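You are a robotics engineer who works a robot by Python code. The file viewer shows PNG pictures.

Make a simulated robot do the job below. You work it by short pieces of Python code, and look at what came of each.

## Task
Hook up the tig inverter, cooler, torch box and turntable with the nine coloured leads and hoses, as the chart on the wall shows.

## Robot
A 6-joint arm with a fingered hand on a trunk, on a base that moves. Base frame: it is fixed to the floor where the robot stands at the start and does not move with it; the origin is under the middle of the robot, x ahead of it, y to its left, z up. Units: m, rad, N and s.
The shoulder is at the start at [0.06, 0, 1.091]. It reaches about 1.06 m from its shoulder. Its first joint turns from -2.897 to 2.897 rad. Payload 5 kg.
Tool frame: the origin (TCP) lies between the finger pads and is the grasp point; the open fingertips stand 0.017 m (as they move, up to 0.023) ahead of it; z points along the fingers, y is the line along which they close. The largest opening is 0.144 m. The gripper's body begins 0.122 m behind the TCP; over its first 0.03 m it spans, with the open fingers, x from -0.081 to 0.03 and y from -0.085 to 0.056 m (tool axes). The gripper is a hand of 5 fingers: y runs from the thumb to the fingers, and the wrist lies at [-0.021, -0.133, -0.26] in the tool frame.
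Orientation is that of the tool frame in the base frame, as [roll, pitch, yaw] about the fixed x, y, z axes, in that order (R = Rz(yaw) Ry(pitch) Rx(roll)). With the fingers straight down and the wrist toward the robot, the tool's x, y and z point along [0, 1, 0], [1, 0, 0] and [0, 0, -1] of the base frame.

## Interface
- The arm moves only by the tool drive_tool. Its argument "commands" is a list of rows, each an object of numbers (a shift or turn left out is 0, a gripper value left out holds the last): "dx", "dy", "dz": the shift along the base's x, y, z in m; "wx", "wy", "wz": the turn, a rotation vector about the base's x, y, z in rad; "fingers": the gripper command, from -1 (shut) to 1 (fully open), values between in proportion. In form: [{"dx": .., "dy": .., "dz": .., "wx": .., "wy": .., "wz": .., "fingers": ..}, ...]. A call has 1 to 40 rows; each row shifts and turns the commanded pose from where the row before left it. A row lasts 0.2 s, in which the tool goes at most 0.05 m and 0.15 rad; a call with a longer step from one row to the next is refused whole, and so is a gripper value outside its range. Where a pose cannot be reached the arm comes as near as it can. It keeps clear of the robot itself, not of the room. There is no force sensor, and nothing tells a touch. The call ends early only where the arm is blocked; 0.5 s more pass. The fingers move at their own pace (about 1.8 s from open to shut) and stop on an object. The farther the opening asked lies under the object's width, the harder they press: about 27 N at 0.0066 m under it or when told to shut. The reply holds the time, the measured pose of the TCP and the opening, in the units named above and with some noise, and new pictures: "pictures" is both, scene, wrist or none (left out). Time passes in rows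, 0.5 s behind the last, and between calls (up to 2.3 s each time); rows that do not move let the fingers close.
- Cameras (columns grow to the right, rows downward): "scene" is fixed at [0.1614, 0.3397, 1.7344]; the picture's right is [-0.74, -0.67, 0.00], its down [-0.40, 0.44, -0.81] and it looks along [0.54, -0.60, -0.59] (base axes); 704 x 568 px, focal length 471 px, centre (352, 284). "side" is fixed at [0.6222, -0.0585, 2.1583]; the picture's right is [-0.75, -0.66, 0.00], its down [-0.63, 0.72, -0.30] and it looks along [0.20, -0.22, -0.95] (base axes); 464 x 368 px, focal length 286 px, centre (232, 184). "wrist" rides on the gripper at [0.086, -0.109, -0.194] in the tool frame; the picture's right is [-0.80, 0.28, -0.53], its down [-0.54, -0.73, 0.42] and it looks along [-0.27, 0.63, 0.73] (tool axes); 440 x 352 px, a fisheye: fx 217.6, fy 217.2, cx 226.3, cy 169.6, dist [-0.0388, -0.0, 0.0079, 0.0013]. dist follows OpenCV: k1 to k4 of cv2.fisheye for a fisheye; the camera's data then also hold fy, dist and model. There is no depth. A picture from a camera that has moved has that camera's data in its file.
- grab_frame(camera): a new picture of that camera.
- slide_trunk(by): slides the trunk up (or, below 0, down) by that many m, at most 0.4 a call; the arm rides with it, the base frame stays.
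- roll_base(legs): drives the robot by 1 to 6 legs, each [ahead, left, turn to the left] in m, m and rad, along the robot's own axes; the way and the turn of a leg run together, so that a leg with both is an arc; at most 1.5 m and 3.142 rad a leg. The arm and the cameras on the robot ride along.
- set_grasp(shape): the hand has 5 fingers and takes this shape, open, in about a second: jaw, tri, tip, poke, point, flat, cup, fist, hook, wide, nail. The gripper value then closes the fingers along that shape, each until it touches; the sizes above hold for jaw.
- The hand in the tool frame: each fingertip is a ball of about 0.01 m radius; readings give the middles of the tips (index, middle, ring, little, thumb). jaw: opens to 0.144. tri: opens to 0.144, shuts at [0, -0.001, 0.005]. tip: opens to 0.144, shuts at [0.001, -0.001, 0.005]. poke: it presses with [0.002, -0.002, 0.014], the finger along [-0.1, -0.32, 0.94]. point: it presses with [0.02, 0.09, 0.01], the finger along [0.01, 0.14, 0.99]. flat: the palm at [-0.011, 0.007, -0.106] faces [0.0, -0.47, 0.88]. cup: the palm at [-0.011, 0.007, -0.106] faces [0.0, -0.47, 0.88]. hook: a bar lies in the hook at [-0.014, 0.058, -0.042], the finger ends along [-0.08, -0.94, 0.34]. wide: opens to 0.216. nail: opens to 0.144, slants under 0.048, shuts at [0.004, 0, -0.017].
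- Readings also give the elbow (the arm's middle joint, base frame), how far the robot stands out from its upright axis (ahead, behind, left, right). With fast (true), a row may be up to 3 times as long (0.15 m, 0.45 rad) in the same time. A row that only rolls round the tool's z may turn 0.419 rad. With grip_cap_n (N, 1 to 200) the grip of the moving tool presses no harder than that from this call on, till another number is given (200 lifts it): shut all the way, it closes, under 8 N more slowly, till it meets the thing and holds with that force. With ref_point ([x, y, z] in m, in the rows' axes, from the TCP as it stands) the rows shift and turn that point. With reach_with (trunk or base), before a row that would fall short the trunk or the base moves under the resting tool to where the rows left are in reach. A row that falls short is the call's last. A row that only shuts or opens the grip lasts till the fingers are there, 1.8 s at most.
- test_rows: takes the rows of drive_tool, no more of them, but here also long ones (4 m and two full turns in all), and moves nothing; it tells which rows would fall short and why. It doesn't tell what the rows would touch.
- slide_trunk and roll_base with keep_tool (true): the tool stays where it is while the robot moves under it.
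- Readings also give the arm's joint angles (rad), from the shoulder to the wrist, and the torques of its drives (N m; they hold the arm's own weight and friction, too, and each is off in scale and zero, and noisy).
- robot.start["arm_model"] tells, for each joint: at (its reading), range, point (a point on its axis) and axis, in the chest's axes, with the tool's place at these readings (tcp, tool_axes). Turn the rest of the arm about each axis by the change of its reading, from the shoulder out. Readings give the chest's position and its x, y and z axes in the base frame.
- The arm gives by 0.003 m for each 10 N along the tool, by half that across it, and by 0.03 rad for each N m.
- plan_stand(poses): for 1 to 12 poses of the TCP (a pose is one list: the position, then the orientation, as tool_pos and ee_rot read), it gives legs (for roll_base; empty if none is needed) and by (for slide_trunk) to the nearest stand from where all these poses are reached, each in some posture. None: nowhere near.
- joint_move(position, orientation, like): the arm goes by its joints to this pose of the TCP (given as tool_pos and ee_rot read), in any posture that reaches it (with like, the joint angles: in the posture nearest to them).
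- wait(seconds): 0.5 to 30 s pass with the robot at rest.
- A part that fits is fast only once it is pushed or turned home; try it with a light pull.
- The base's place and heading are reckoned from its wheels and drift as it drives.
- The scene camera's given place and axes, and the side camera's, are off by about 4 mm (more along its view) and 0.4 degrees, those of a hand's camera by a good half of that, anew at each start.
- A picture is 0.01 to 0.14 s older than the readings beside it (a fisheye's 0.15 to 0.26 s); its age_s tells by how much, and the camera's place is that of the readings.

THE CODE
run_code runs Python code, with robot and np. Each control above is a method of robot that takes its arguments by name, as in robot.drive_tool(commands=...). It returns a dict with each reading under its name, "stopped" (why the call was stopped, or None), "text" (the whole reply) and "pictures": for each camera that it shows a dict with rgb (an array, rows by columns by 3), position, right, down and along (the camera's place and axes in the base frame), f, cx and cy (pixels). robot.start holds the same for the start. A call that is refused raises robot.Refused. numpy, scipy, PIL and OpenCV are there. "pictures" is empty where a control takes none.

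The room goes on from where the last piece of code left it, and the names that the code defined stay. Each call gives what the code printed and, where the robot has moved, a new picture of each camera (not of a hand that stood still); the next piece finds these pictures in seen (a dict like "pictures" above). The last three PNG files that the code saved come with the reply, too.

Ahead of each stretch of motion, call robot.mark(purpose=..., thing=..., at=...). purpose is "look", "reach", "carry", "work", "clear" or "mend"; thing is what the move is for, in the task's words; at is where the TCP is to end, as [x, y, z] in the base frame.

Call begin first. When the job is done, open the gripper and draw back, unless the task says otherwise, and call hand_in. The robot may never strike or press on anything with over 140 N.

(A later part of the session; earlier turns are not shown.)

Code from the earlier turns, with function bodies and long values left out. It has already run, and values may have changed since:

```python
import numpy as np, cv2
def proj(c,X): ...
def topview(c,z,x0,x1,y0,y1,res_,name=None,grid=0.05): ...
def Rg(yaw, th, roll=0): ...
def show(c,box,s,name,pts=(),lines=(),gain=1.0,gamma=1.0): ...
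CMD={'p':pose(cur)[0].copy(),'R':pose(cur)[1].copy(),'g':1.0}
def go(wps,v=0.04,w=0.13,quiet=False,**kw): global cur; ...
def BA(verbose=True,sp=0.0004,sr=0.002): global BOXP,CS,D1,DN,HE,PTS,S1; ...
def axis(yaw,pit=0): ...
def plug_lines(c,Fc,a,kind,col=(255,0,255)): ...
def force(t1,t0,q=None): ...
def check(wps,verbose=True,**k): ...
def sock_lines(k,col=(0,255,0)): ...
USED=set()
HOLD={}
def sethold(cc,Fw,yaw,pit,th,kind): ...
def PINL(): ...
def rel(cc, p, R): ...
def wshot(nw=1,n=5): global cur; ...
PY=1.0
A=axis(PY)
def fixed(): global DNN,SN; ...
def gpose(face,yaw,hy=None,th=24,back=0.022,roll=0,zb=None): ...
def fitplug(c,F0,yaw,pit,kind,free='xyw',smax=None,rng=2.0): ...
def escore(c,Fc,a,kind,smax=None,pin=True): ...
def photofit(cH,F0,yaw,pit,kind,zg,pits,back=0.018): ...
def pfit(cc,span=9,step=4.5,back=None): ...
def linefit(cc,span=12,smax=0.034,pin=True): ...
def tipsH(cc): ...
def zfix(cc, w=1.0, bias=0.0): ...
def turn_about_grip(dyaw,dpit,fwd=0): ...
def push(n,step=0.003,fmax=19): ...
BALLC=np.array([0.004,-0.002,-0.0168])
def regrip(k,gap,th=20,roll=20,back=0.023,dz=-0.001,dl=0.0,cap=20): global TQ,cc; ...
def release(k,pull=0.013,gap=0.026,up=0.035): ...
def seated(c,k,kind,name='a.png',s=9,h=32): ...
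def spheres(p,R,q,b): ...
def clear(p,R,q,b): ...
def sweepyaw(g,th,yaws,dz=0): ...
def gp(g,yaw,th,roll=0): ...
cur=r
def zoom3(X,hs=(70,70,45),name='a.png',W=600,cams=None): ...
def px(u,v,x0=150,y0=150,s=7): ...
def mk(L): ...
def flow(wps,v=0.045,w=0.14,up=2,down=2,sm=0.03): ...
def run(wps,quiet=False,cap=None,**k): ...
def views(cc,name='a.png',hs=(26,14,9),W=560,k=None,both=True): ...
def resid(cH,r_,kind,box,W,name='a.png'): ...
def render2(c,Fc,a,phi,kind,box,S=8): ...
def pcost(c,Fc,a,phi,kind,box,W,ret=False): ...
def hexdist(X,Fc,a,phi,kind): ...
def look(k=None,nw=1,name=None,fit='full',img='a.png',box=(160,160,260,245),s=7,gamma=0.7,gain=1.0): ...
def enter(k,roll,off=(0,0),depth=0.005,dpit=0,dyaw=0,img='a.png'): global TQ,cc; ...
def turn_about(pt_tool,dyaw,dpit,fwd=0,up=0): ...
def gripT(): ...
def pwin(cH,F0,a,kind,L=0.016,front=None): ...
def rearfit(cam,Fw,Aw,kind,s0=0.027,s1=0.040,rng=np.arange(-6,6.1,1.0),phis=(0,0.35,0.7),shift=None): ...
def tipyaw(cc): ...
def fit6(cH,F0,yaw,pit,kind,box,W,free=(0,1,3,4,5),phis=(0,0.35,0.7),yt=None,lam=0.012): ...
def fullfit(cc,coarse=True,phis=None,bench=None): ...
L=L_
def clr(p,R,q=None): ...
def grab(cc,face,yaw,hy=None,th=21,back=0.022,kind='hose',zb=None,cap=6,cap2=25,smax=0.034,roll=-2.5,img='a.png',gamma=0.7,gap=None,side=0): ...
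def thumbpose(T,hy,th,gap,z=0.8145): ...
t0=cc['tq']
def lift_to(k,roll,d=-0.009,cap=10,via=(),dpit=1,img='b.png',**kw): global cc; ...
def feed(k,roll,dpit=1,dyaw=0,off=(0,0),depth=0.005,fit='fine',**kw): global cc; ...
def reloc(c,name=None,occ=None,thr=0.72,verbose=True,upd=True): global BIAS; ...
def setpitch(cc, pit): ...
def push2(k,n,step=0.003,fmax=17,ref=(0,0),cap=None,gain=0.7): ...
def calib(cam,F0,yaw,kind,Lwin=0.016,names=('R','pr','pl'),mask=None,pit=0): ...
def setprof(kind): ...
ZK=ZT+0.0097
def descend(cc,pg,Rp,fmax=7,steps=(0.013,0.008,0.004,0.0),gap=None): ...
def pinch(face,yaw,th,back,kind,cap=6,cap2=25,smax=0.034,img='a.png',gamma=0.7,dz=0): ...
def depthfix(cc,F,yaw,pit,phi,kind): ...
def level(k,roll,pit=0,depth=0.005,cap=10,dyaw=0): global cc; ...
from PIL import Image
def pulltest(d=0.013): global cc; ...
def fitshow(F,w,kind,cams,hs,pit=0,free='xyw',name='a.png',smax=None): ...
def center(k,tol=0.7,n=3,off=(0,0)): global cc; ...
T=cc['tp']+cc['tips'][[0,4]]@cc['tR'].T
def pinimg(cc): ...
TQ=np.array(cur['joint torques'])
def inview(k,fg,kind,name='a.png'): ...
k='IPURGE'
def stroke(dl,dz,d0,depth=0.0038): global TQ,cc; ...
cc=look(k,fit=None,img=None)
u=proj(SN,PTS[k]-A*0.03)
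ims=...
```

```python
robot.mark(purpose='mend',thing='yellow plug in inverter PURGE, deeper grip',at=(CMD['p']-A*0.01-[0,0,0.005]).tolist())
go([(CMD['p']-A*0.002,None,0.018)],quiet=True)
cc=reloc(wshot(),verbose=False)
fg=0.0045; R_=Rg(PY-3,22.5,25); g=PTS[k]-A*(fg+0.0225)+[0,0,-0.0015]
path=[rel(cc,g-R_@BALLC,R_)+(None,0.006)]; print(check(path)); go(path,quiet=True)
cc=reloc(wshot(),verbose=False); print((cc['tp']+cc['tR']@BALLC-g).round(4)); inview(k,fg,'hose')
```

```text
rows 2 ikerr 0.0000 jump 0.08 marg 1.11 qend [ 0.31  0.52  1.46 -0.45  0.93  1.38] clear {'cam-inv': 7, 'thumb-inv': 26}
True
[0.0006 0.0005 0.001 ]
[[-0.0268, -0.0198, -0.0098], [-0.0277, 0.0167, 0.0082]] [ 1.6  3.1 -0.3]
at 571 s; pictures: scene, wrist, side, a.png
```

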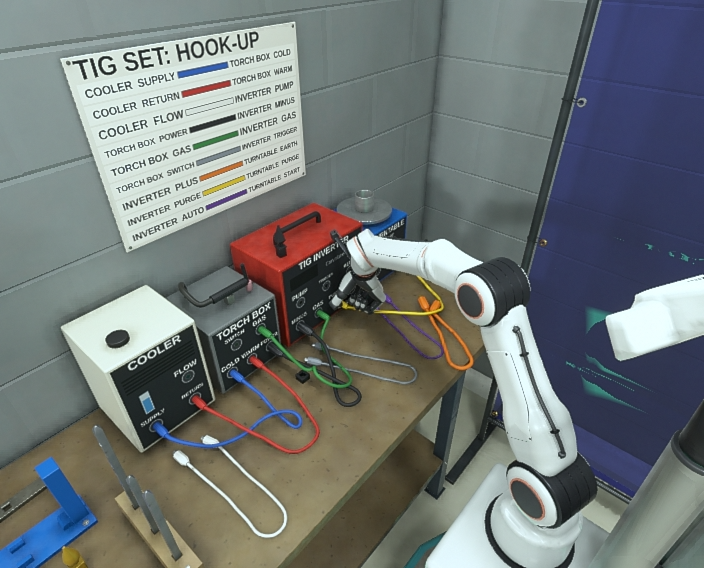

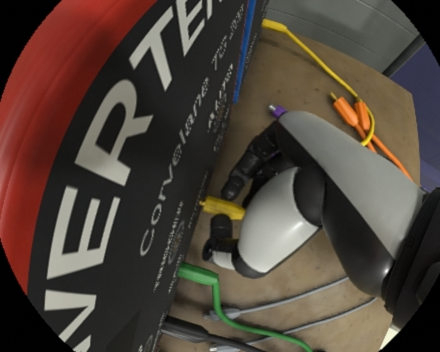

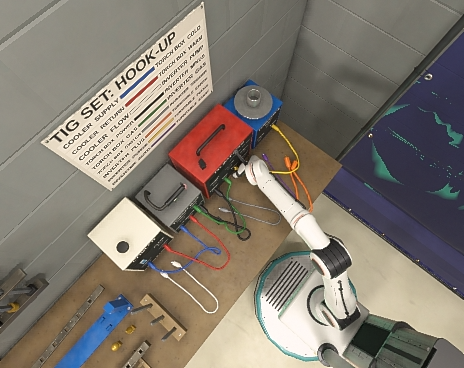

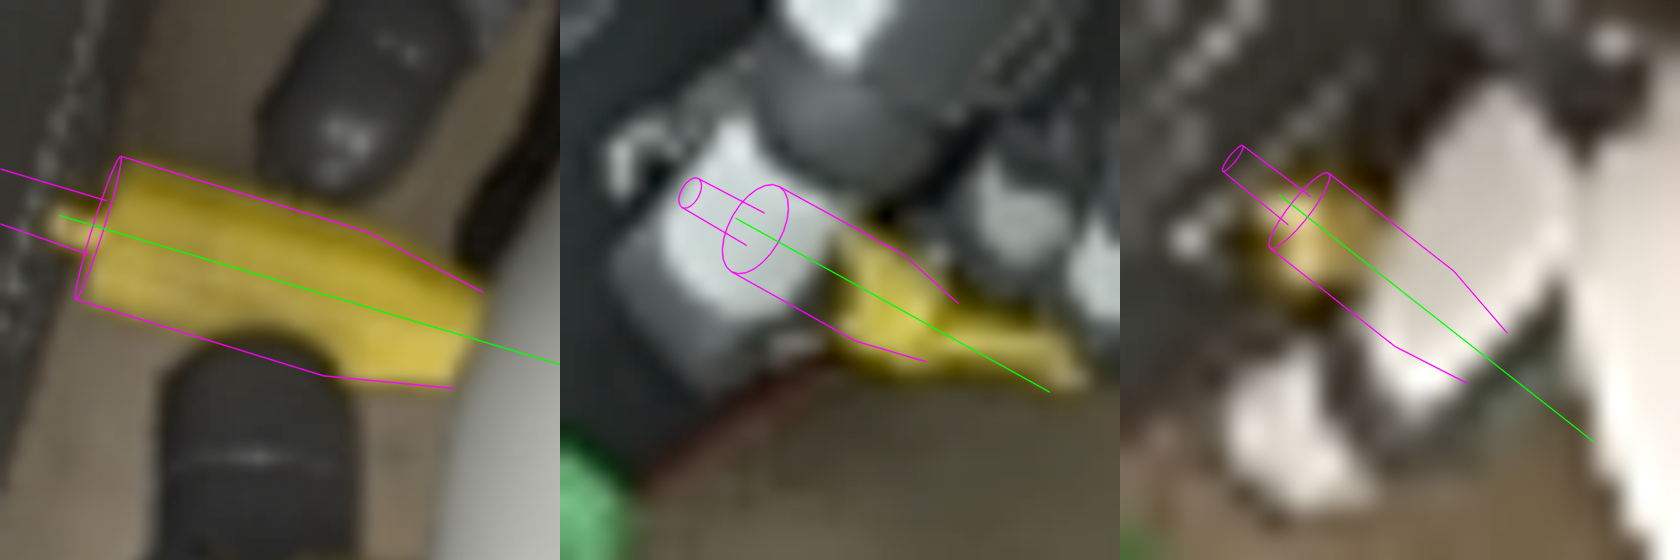

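```python
go([(CMD['p']-[0,0,0.0012],None,None)],quiet=True)
go([(None,None,-1)],grip_cap_n=27,quiet=True)
cc=reloc(wshot(),verbose=False); TQ=cc['tq']; sethold(cc,PTS[k]-A*0.005,PY,0,22.5,'hose'); HOLD['back']=0.022
print(cc['gap']); inview(k,0.005,'hose','b.png')
robot.mark(purpose='work',thing='yellow plug into inverter PURGE',at=(CMD['p']+A*0.012).tolist())
go([(CMD['p']+[0,0,0.0018]+A*0.002,None,None,0.003)],quiet=True)
push2(k,4,step=0.003,fmax=17,ref=(0.0003,0.0025))
cc=look(k,fit=None,img=None); print(force(cc['tq'],TQ)); inview(k,0.0,'hose')
```

```text
0.009
[[-0.0253, -0.0135, -0.0087], [-0.0267, 0.014, 0.0048]] [ 2.6  2.5 -1.3]
[-8.7 -2.2 -3.3] off [-2.1 -2.7] face gap 5.5 gap 0.009
[-11.  -3.  -4.] off [-0.  -1.2] face gap 2.0 gap 0.009
[-10.7  -3.7  -4.1] off [-1.3 -0. ] face gap -2.0 gap 0.009
[-15.5  -4.1  -5.6] off [-0.9 -1.6] face gap -3.0 gap 0.009
rings 0 corr [0.1 0.7 0.2] gap 0.009 IPURGE tip depth 17.8 left -0.4 up 2.4 mm | yaw -0.7 pit -0.1 | face gap -2.8
[-13.5  -4.6  -6.4]
[[-0.0175, -0.0146, -0.0071], [-0.0198, 0.0137, 0.0068]] [-3.3  1.4 -4.1]
at 576 s; pictures: scene, wrist, side, b.png, a.png
```

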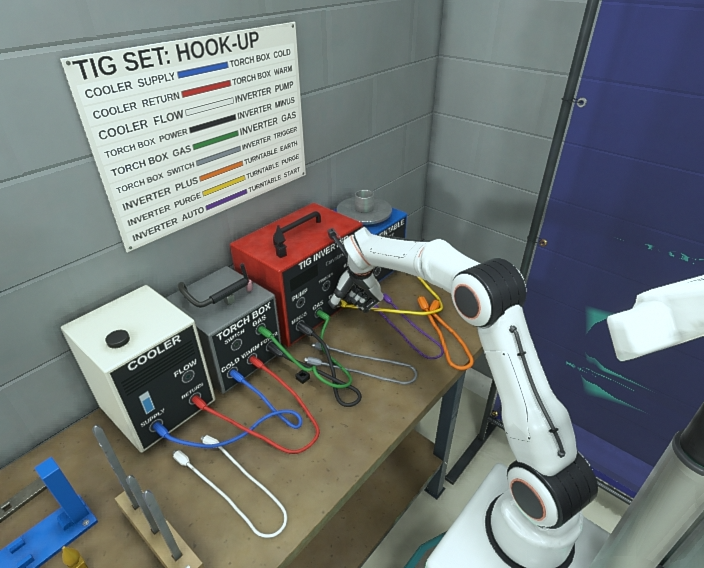

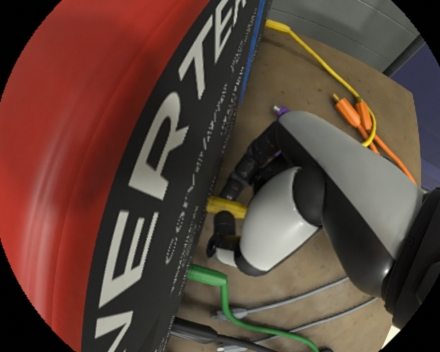

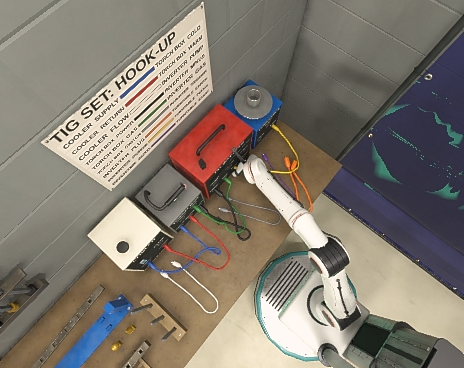

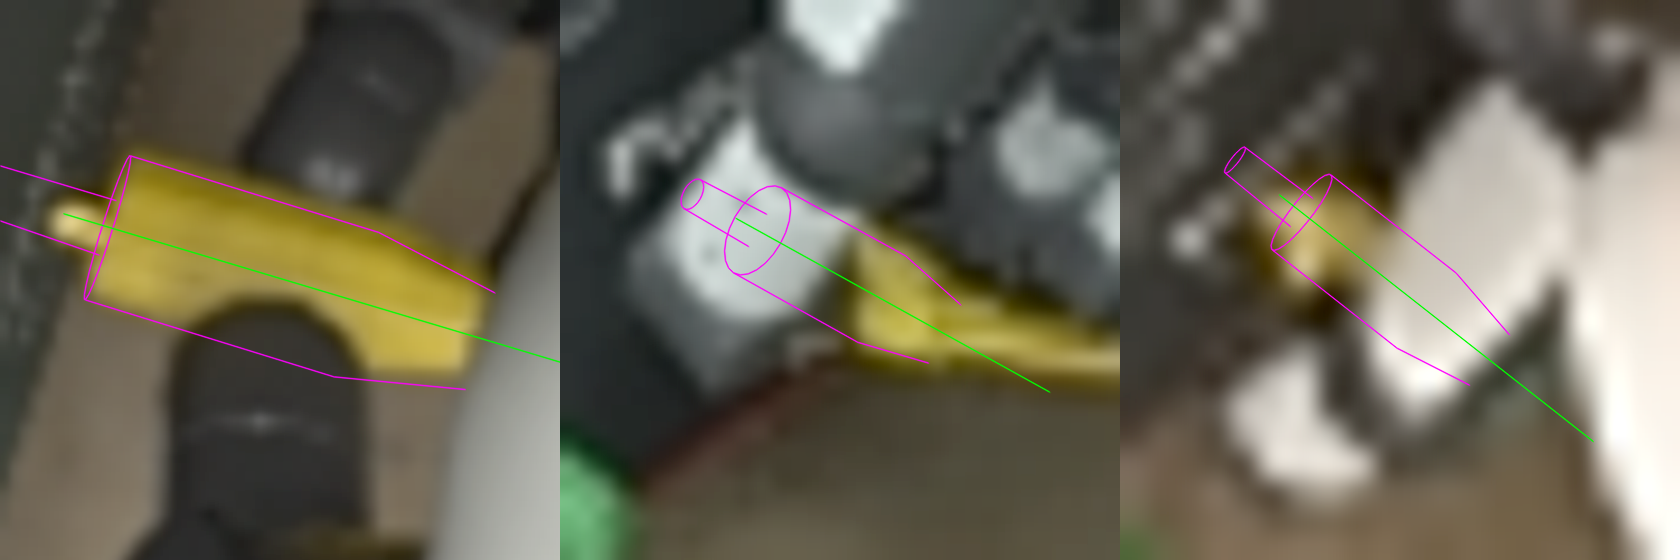

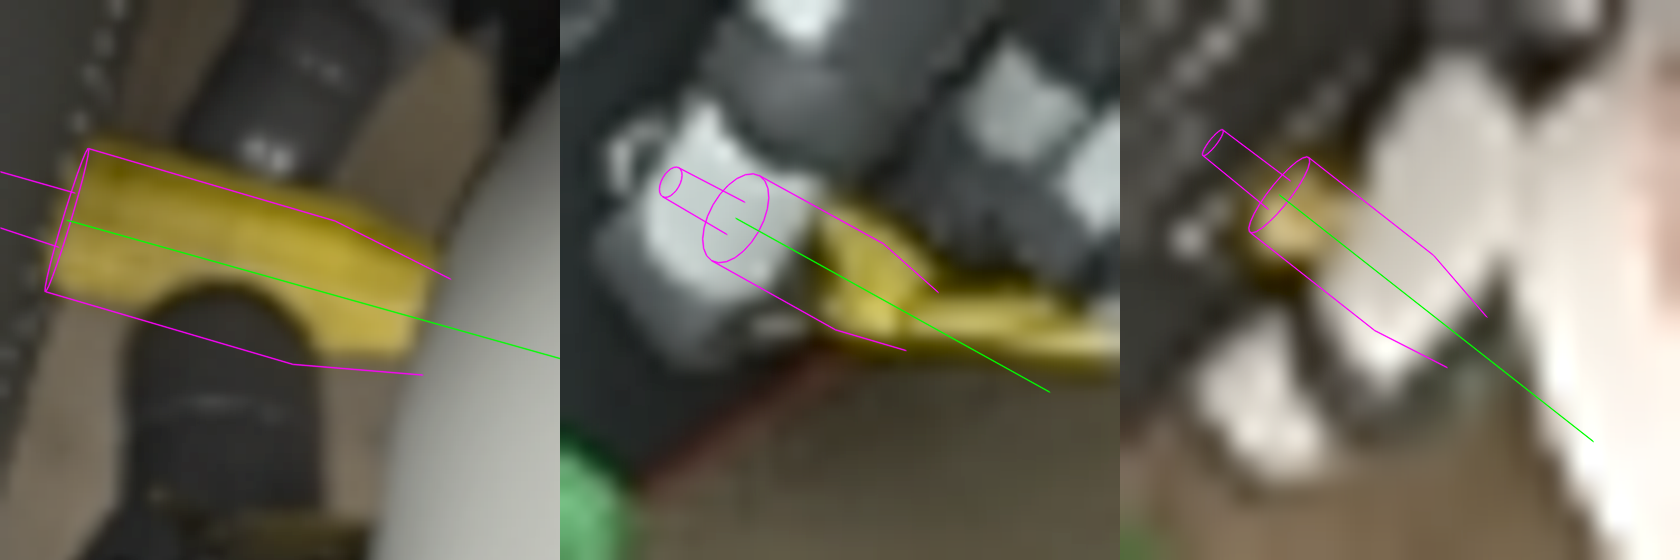

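```python
go([(CMD['p']-[0,0,0.002],None,None,0.0045)],quiet=True)
pulltest(0.0095)
topview(DNN,ZK,0.5,0.98,-0.85,-0.3,0.0006,'a.png'); topview(cc,ZK,0.5,0.98,-0.85,-0.3,0.0006,'c.png');
```

```text
pull [ 8.2 -4.6 -3.3] moved -2.8
rings 0 corr [0.1 0.7 0.2] gap 0.0088 IPURGE tip depth 15.9 left 1.7 up 2.3 mm | yaw 0.0 pit -0.1 | face gap -0.9
at 578 s; pictures: scene, wrist, side, b.png, a.png, c.png
```

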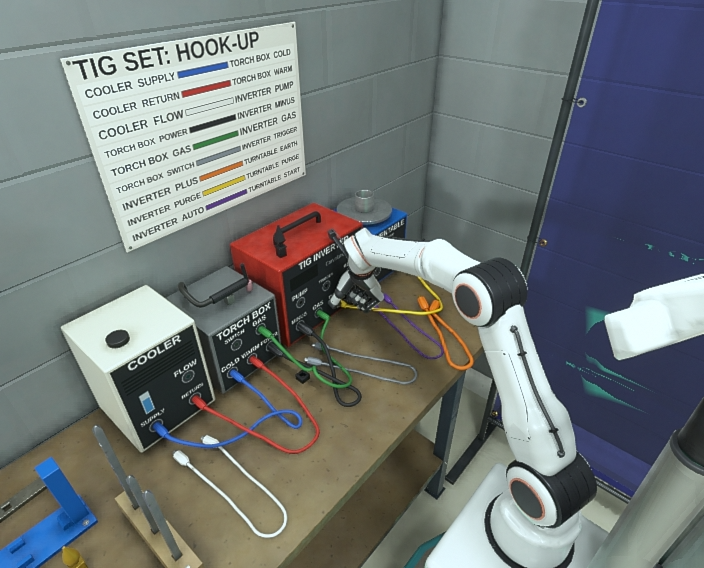

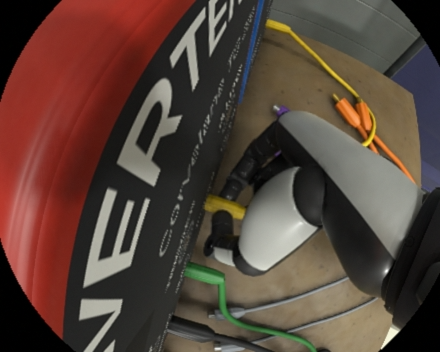

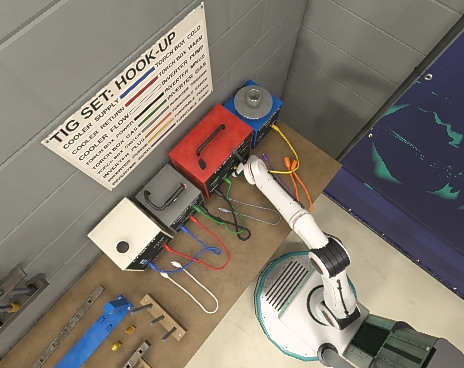

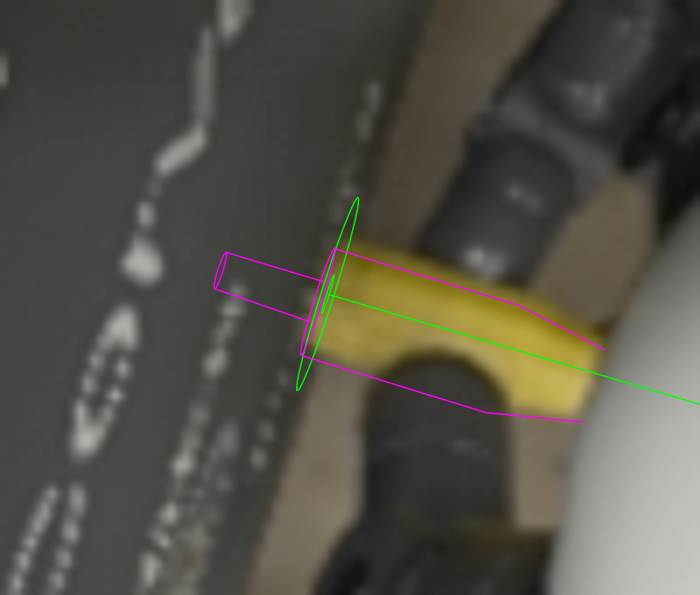

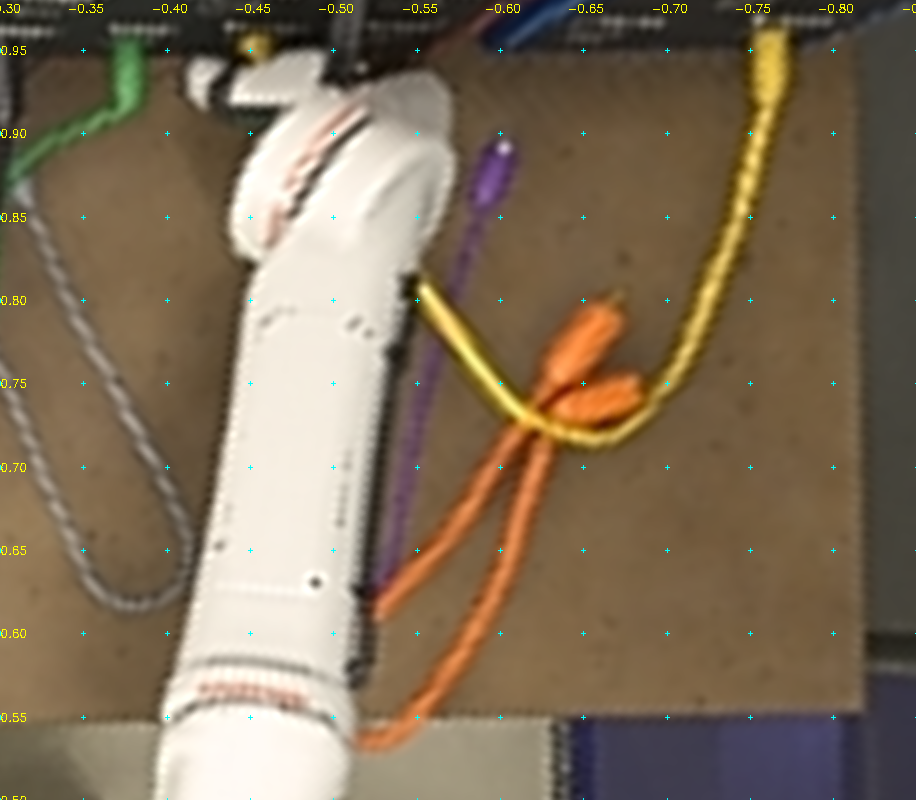

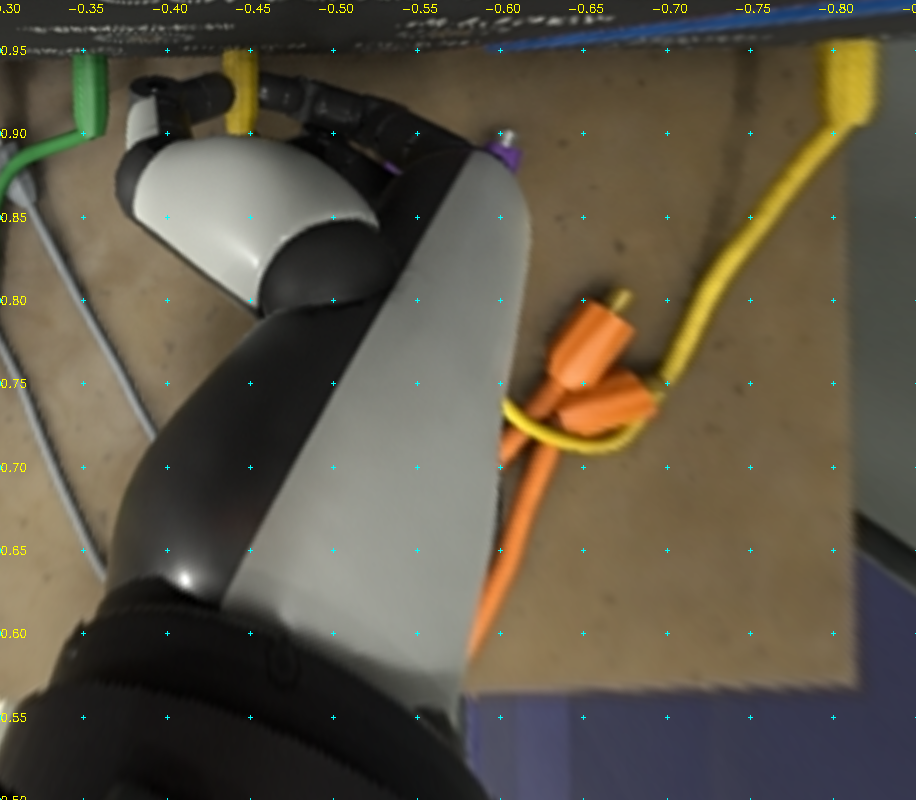

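```python
USED.add('IPURGE')
f=fitshow([0.792,-0.663,ZK],-35,'power',[DNN,cc],(16,25),name='c.png'); FO,wO=f[0],f[1]
robot.mark(purpose='clear',thing='yellow plug in inverter PURGE',at=(CMD['p']-CMD['R'][:,2]*0.035).tolist())
go([(CMD['p']+A*0.003,None,0.025)],quiet=True)
go([(CMD['p']-CMD['R'][:,2]*0.035-A*0.008,None,None,0.02)],quiet=True)
th=13
pg,Rp=gpose(FO,wO,wO-2,th,0.025,-5,0.8118); q0=np.array(cur['joint angles']); print(clr(pg,Rp)[2:])
robot.mark(purpose='reach',thing='first plug of the orange lead',at=pg.tolist())
run([gp([0.85,-0.52,0.92],-8,20,16)+(0.030,),gp([0.79,-0.625,0.89],-30,15,0)+(None,),(pg+[0,0,0.04],Rp,None,0.03)])
cc=reloc(wshot(),verbose=True); f1=fitplug(cc,FO,wO,0,'power'); print(f1)
u=proj(cc,FO-axis(wO)*0.03); show(cc,(u[0]-60,u[1]-60,u[0]+60,u[1]+50),7,'a.png',lines=plug_lines(cc,f1[0],axis(f1[1]),'power'),gamma=0.8); fixed()
seated(SN,'IPURGE','hose','b.png',s=10,h=30);
```

```text
(array([ 0.7923, -0.6652,  0.8132]), np.float64(-35.96167061416972), 0.0, np.float64(5.923678743357975))
('cam-inv', 41)
rows 10 ikerr 0.0000 jump 0.12 marg 1.04 qend [ 0.41  0.64  1.38 -1.25  1.49  1.79] clear {}
t582.3 tcp [ 0.774 -0.65   0.834] err mm [ 2.1  2.3 -0.4] rot [ 0.  -0.3 -0. ] gap 0.0301 q [ 0.4   0.63  1.39 -1.24  1.48  1.8 ]
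reloc [-0.1  1.5 -0.3 -0.   0.4  0.8] EARTH:0.95(0.0,-0.0) START:0.94(-0.0,-0.0)
(array([ 0.7916, -0.6646,  0.8132]), np.float64(-35.676595856224296), 0.0, np.float64(4.483045581299825))
at 583 s; pictures: scene, wrist, side, c.png, a.png, b.png
```

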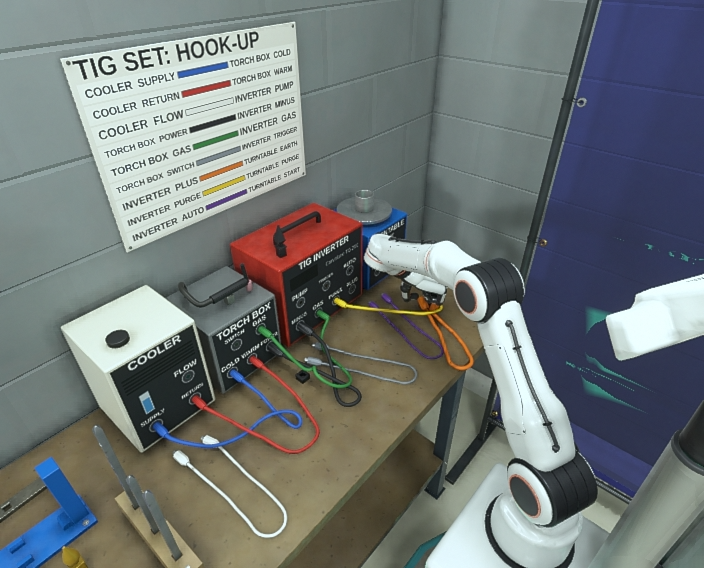

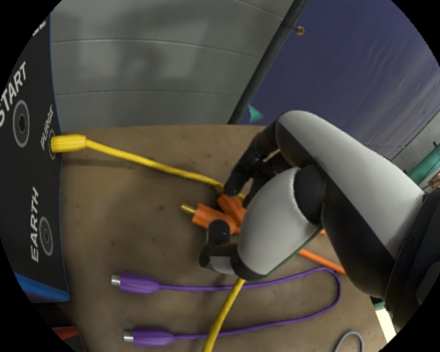

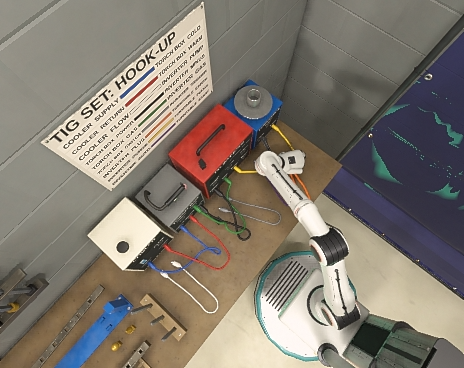

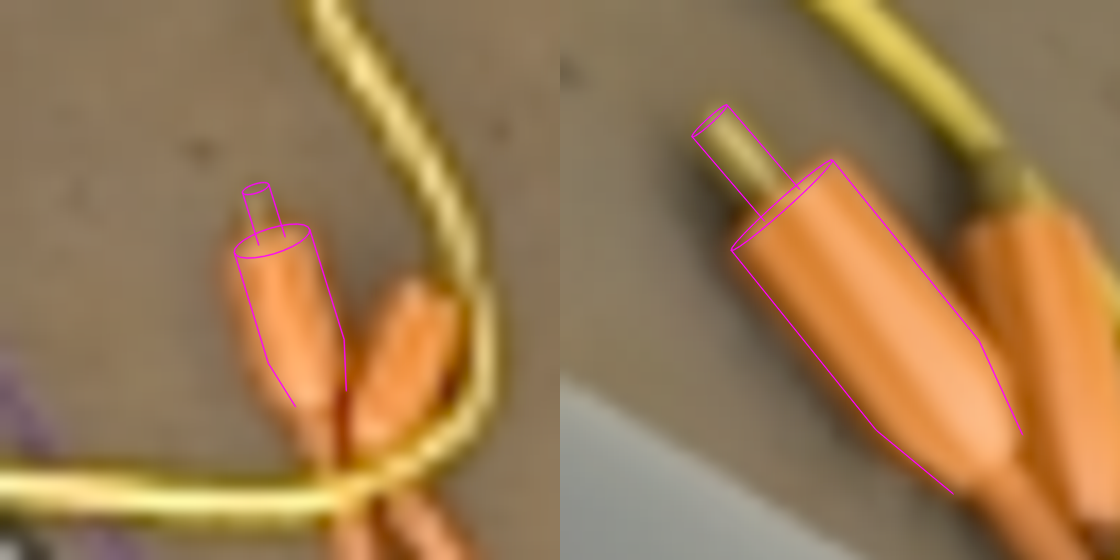

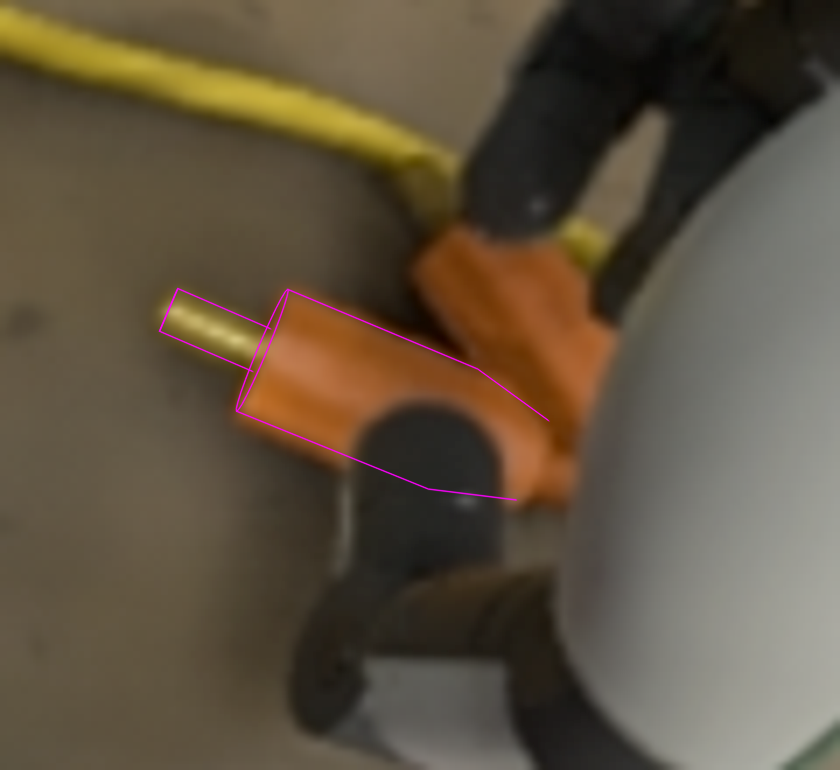

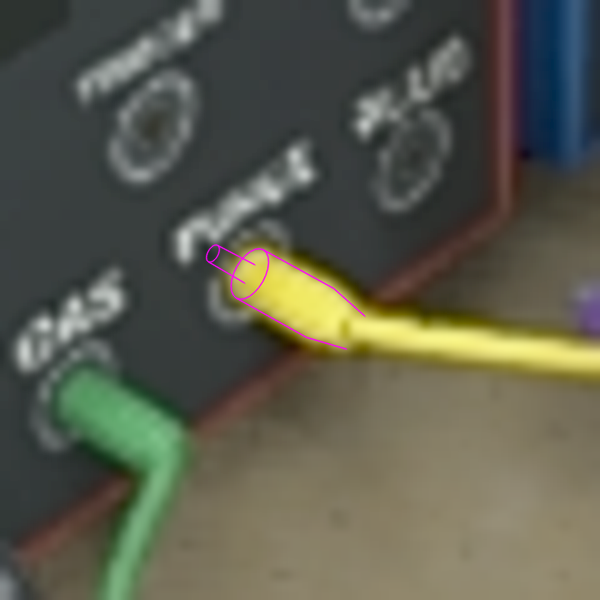

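```python
FO,wO=f1[0]+axis(f1[1]+90)*0.0005,-35.8
pg,Rp=gpose(FO,wO,wO-2,13,0.0105,-3.5,0.8125); pg=pg-0.001*axis(wO+90)
descend(cc,pg,Rp,steps=(0.014,0.005,0.0),gap=0.029)
go([(None,None,-1)],grip_cap_n=9,quiet=True); print(cur['finger_gap'])
cc=reloc(wshot(),verbose=False); show(cc,(165,150,275,255),7,'a.png',gamma=0.8); print(cc['tp']+cc['tips'][[0,4]]@cc['tR'].T)
```

```text
[ 2.  -0.5 -2. ] [0.8268 0.8248]
[ 1.9 -2.2 -1.7] [0.8186 0.8166]
[ 1.  -1.9  2.9] [0.8156 0.8143]
0.0196
[[ 0.7737 -0.6733  0.8145]
 [ 0.7973 -0.6417  0.8144]]
at 588 s; pictures: scene, wrist, side, a.png
```

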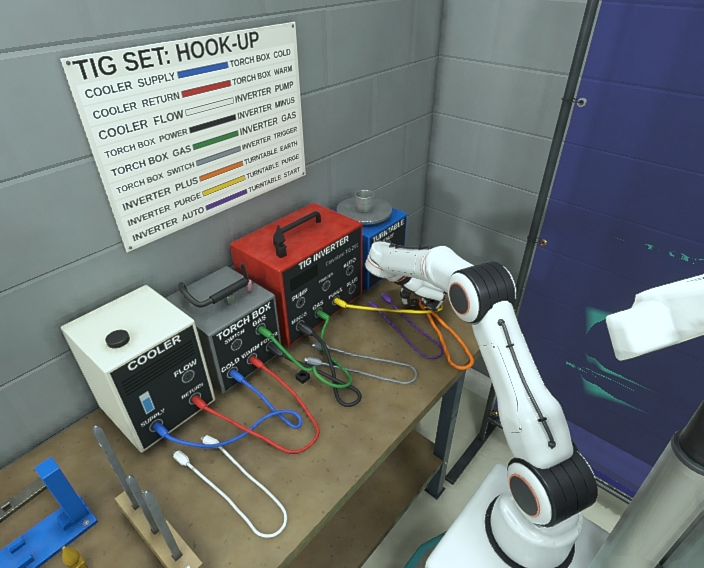

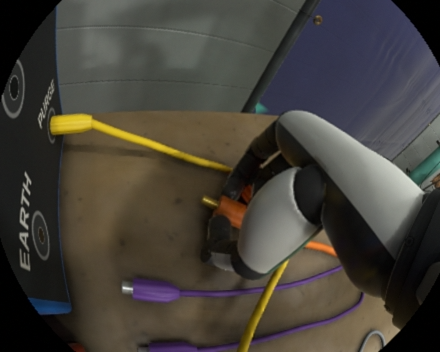

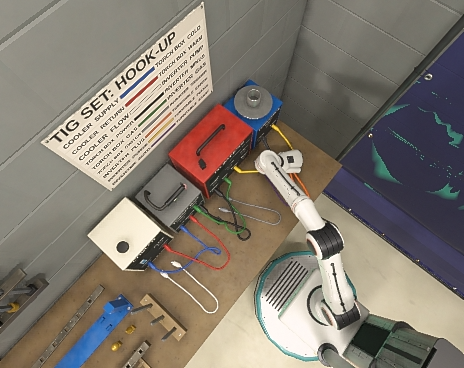

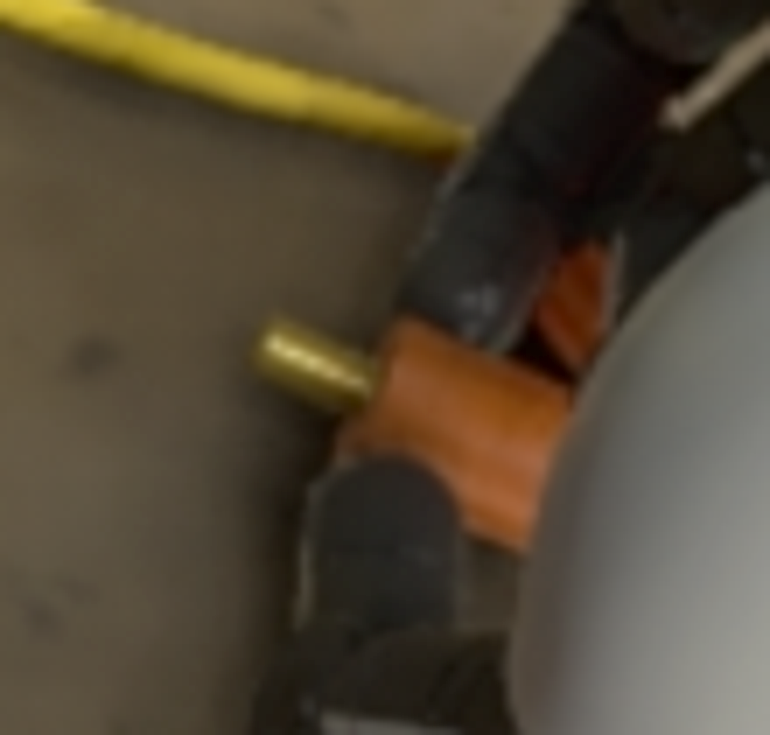

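```python
G=np.array([0.868,-0.665,0.8155])
robot.mark(purpose='carry',thing='first plug of the orange lead, out from beside the second',at=gp(G,-15,24,-3)[0].tolist())
run([gp([0.812,-0.668,0.818],-31,14,-3.5)+(-1,0.02),gp([0.85,-0.667,0.818],-21,20,-3)+(None,0.02),gp(G,-15,24,-3)+(None,0.015)],up=1,down=1,sm=0.01)
print(cur['finger_gap'])
go([(None,None,0.030)],quiet=True)
cc=reloc(wshot(),verbose=False)
f1=max([fitplug(cc,G+axis(w_)*0.009-[0,0,G[2]-ZK],w_,0,'power',smax=0.04,rng=3) for w_ in (-25,-15,-5)],key=lambda f:f[3]); print(f1)
show(cc,(150,150,280,270),6,'a.png',lines=plug_lines(cc,f1[0],axis(f1[1]),'power'),gamma=0.8)
```

```text
rows 6 ikerr 0.0000 jump 0.13 marg 1.02 qend [ 0.44  0.67  1.46 -1.24  0.87  1.99] clear {'cam-inv': 16, 'cam-tt': 20}
t589.2 tcp [ 0.8747 -0.6635  0.7984] err mm [ 2.8  3.5 -0.2] rot [ 0.3  0.1 -0.1] gap 0.0169 q [ 0.43  0.67  1.45 -1.22  0.88  1.98]
0.0169
(array([ 0.8704, -0.6687,  0.8132]), np.float64(-24.000647231687736), 0.0, np.float64(3.805995528157515))
at 591 s; pictures: scene, wrist, side, a.png
```

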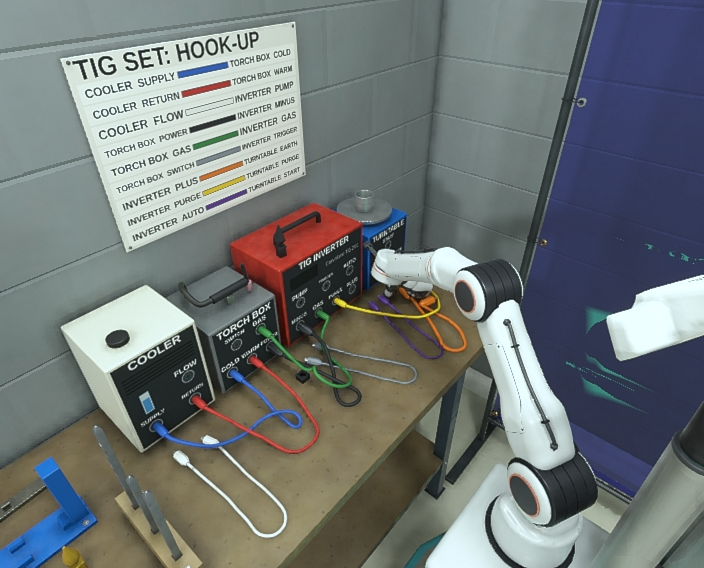

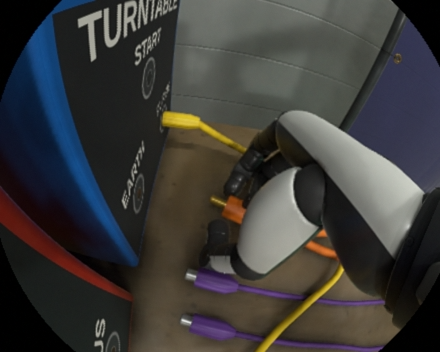

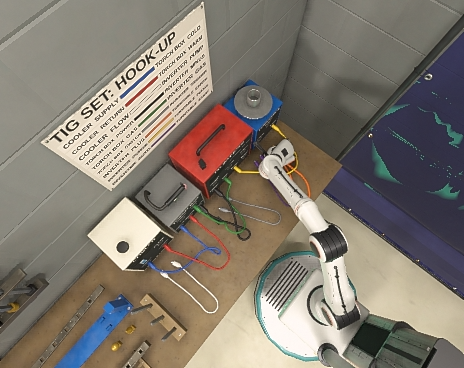

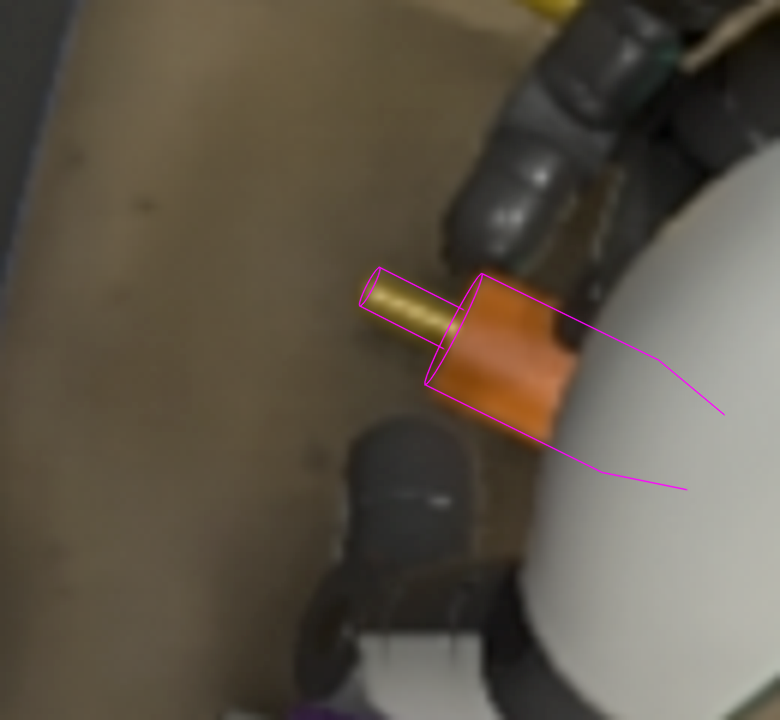

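```python
fixed(); topview(SN,ZK,0.55,0.98,-0.85,-0.42,0.0006,'a.png'); topview(DNN,ZK,0.55,0.98,-0.85,-0.42,0.0006,'b.png')
u=proj(SN,np.array([0.8,-0.66,0.82])); show(SN,(u[0]-45,u[1]-35,u[0]+45,u[1]+40),10,'c.png',gamma=0.8);
```

```text
at 591 s; pictures: a.png, b.png, c.png
```

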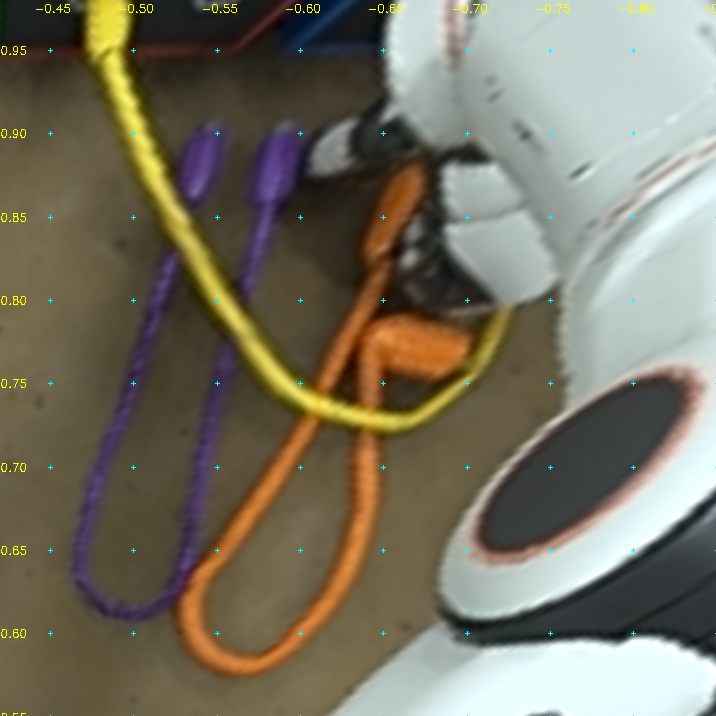

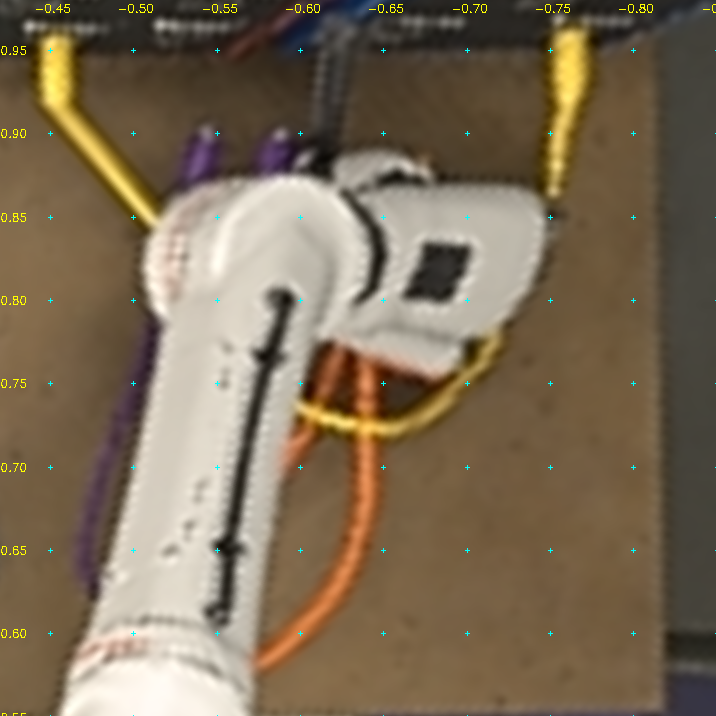

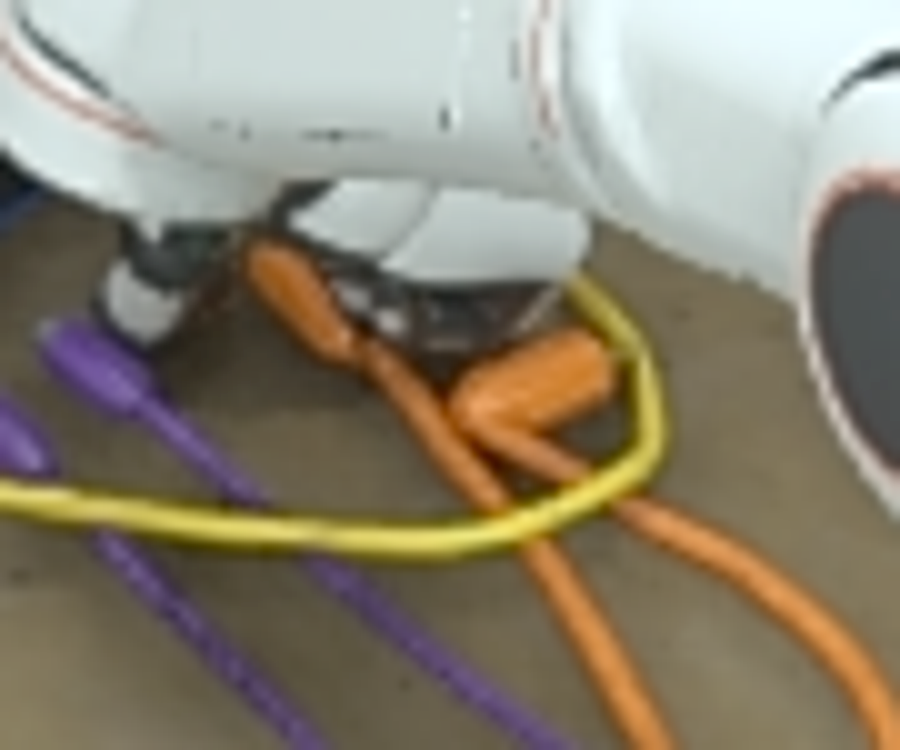

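```python
FO,wO=f1[0],-24
pg,Rp=gpose(FO,wO,wO-2,15,0.0285,-3.5,0.8120); pg=pg-0.0015*axis(wO+90)
robot.mark(purpose='reach',thing='first plug of the orange lead, at its middle',at=pg.tolist())
pm,Rm=gpose(FO,wO,wO+2,17,0.010,-3.5,0.8150)
path=[rel(cc,pm-0.0015*axis(wO+90),Rm)+(0.031,0.008),rel(cc,pg+[0,0,0.002],Rp)+(None,0.008),rel(cc,pg,Rp)+(None,0.004)]; assert check(path)
t0=cc['tq']; go(path,w=0.1,quiet=True); print(force(cur['joint torques'],t0))
go([(None,None,-1)],grip_cap_n=7,quiet=True); print(cur['finger_gap'])
cc=reloc(wshot(),verbose=False); T=cc['tp']+cc['tips'][[0,4]]@cc['tR'].T; print(T); show(cc,(165,150,275,255),7,'a.png',gamma=0.8);
```

```text
rows 6 ikerr 0.0000 jump 0.14 marg 1.11 qend [ 0.41  0.76  1.29 -1.21  1.24  1.79] clear {'cam-inv': -4, 'cam-tt': 14}
Traceback (most recent call last):
  File "code253", line 5, in <module>
    path=[rel(cc,pm-0.0015*axis(wO+90),Rm)+(0.031,0.008),rel(cc,pg+[0,0,0.002],Rp)+(None,0.008),rel(cc,pg,Rp)+(None,0.004)]; assert check(path)
                                                                                                                                    ~~~~~^^^^^^
AssertionError
at 591 s; pictures: none, as the robot has not moved
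```

```python
q0=np.array(cur['joint angles'])
for hy in (-26,-20,-15,-10):
    print(hy,[(th_,r_,clr(*gpose(FO,wO,hy,th_,0.0285,r_,0.812))[3]) for th_ in (15,17,19) for r_ in (-3.5,0)])
```

```text
-26 [(15, -3.5, -4), (15, 0, 1), (17, -3.5, 2), (17, 0, 7), (19, -3.5, 8), (19, 0, 14)]
-20 [(15, -3.5, 6), (15, 0, 11), (17, -3.5, 13), (17, 0, 17), (19, -3.5, 20), (19, 0, 24)]
-15 [(15, -3.5, 16), (15, 0, 19), (17, -3.5, 23), (17, 0, 26), (19, -3.5, 30), (19, 0, 33)]
-10 [(15, -3.5, 26), (15, 0, 28), (17, -3.5, 33), (17, 0, 35), (19, -3.5, 40), (19, 0, 42)]
at 591 s; pictures: none, as the robot has not moved
```

```python
pg,Rp=gpose(FO,wO,-19,15.5,0.0285,-2.5,0.8120); pg=pg-0.0015*axis(wO+90)
pm,Rm=gpose(FO,wO,-17,19,0.012,-3,0.8150)
path=[rel(cc,pm-0.0015*axis(wO+90),Rm)+(0.031,0.008),rel(cc,pg+[0,0,0.002],Rp)+(None,0.008),rel(cc,pg,Rp)+(None,0.004)]; assert check(path)
t0=cc['tq']; go(path,w=0.1,quiet=True); print(force(cur['joint torques'],t0))
go([(None,None,-1)],grip_cap_n=7,quiet=True); print(cur['finger_gap'])
cc=reloc(wshot(),verbose=False); T=cc['tp']+cc['tips'][[0,4]]@cc['tR'].T; print(T); show(cc,(165,150,275,255),7,'a.png',gamma=0.8);
```

```text
rows 6 ikerr 0.0000 jump 0.07 marg 1.09 qend [ 0.43  0.7   1.39 -1.17  1.08  1.78] clear {'cam-inv': 15, 'cam-tt': 30}
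[1.5 1.1 1.1]
0.0225
[[ 0.8374 -0.6789  0.8116]
 [ 0.85   -0.6404  0.813 ]]
at 596 s; pictures: scene, wrist, side, a.png
```

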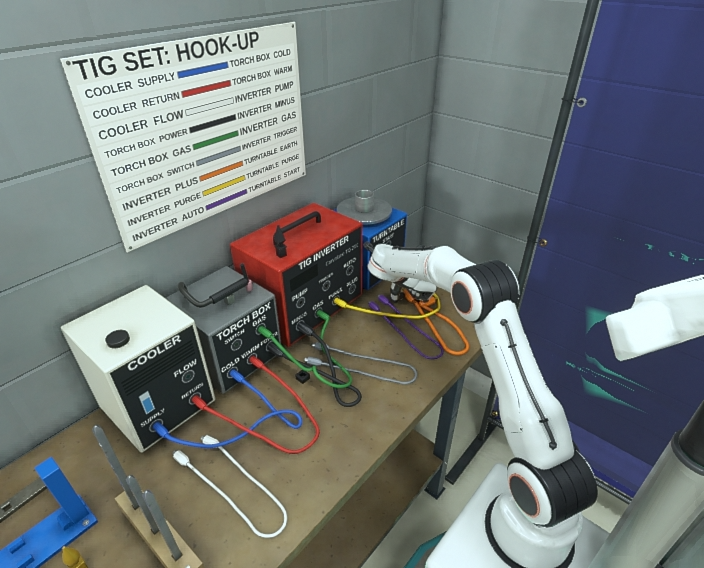

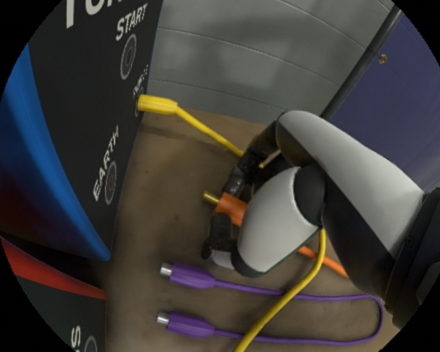

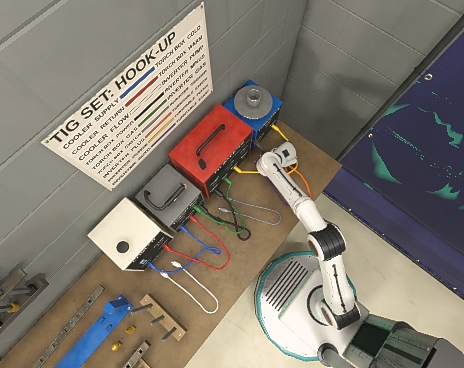

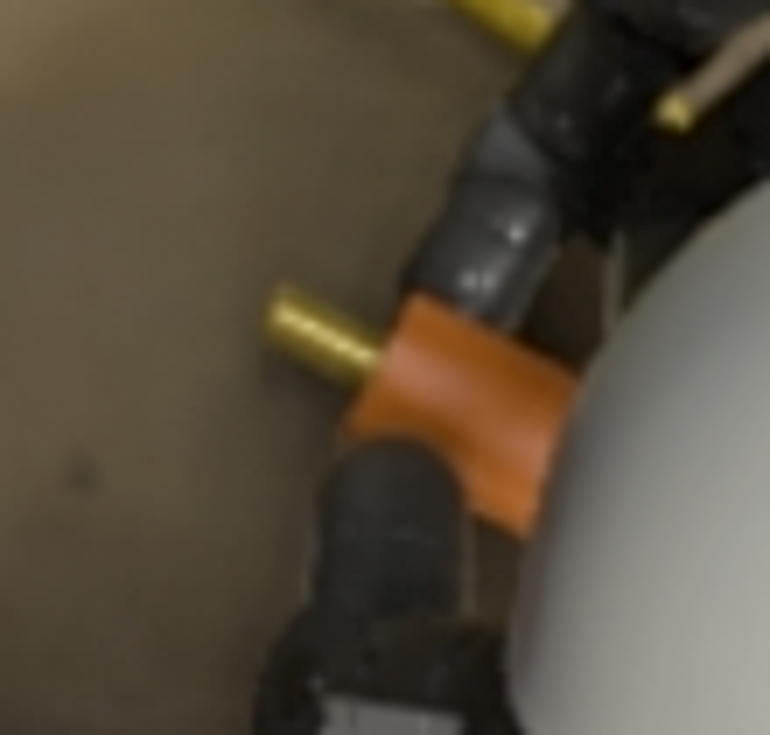

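```python
go([(None,None,0.038)],quiet=True)
cc=reloc(wshot(0),verbose=False)
f1=max([fitplug(cc,np.array([0.853,-0.663,ZK]),w_,0,'power',smax=0.03,rng=3) for w_ in (-30,-22)],key=lambda f:f[3]); print(f1)
show(cc,(150,140,280,270),6,'b.png',lines=plug_lines(cc,f1[0],axis(f1[1]),'power'),gamma=0.8)
T=cc['tp']+cc['tips'][[0,4]]@cc['tR'].T; print('tips left of axis',(T-f1[0])@axis(f1[1]+90),'along',(T-f1[0])@axis(f1[1]))
fixed(); u=proj(SN,np.array([0.8,-0.66,0.82])); show(SN,(u[0]-45,u[1]-35,u[0]+45,u[1]+40),10,'c.png',gamma=0.8);
```

```text
(array([ 0.8521, -0.6614,  0.8132]), np.float64(-25.66309621474916), 0.0, np.float64(4.8611167960786235))
tips left of axis [-0.0308  0.0307] along [-0.0054 -0.0134]
at 598 s; pictures: scene, wrist, side, b.png, c.png
```

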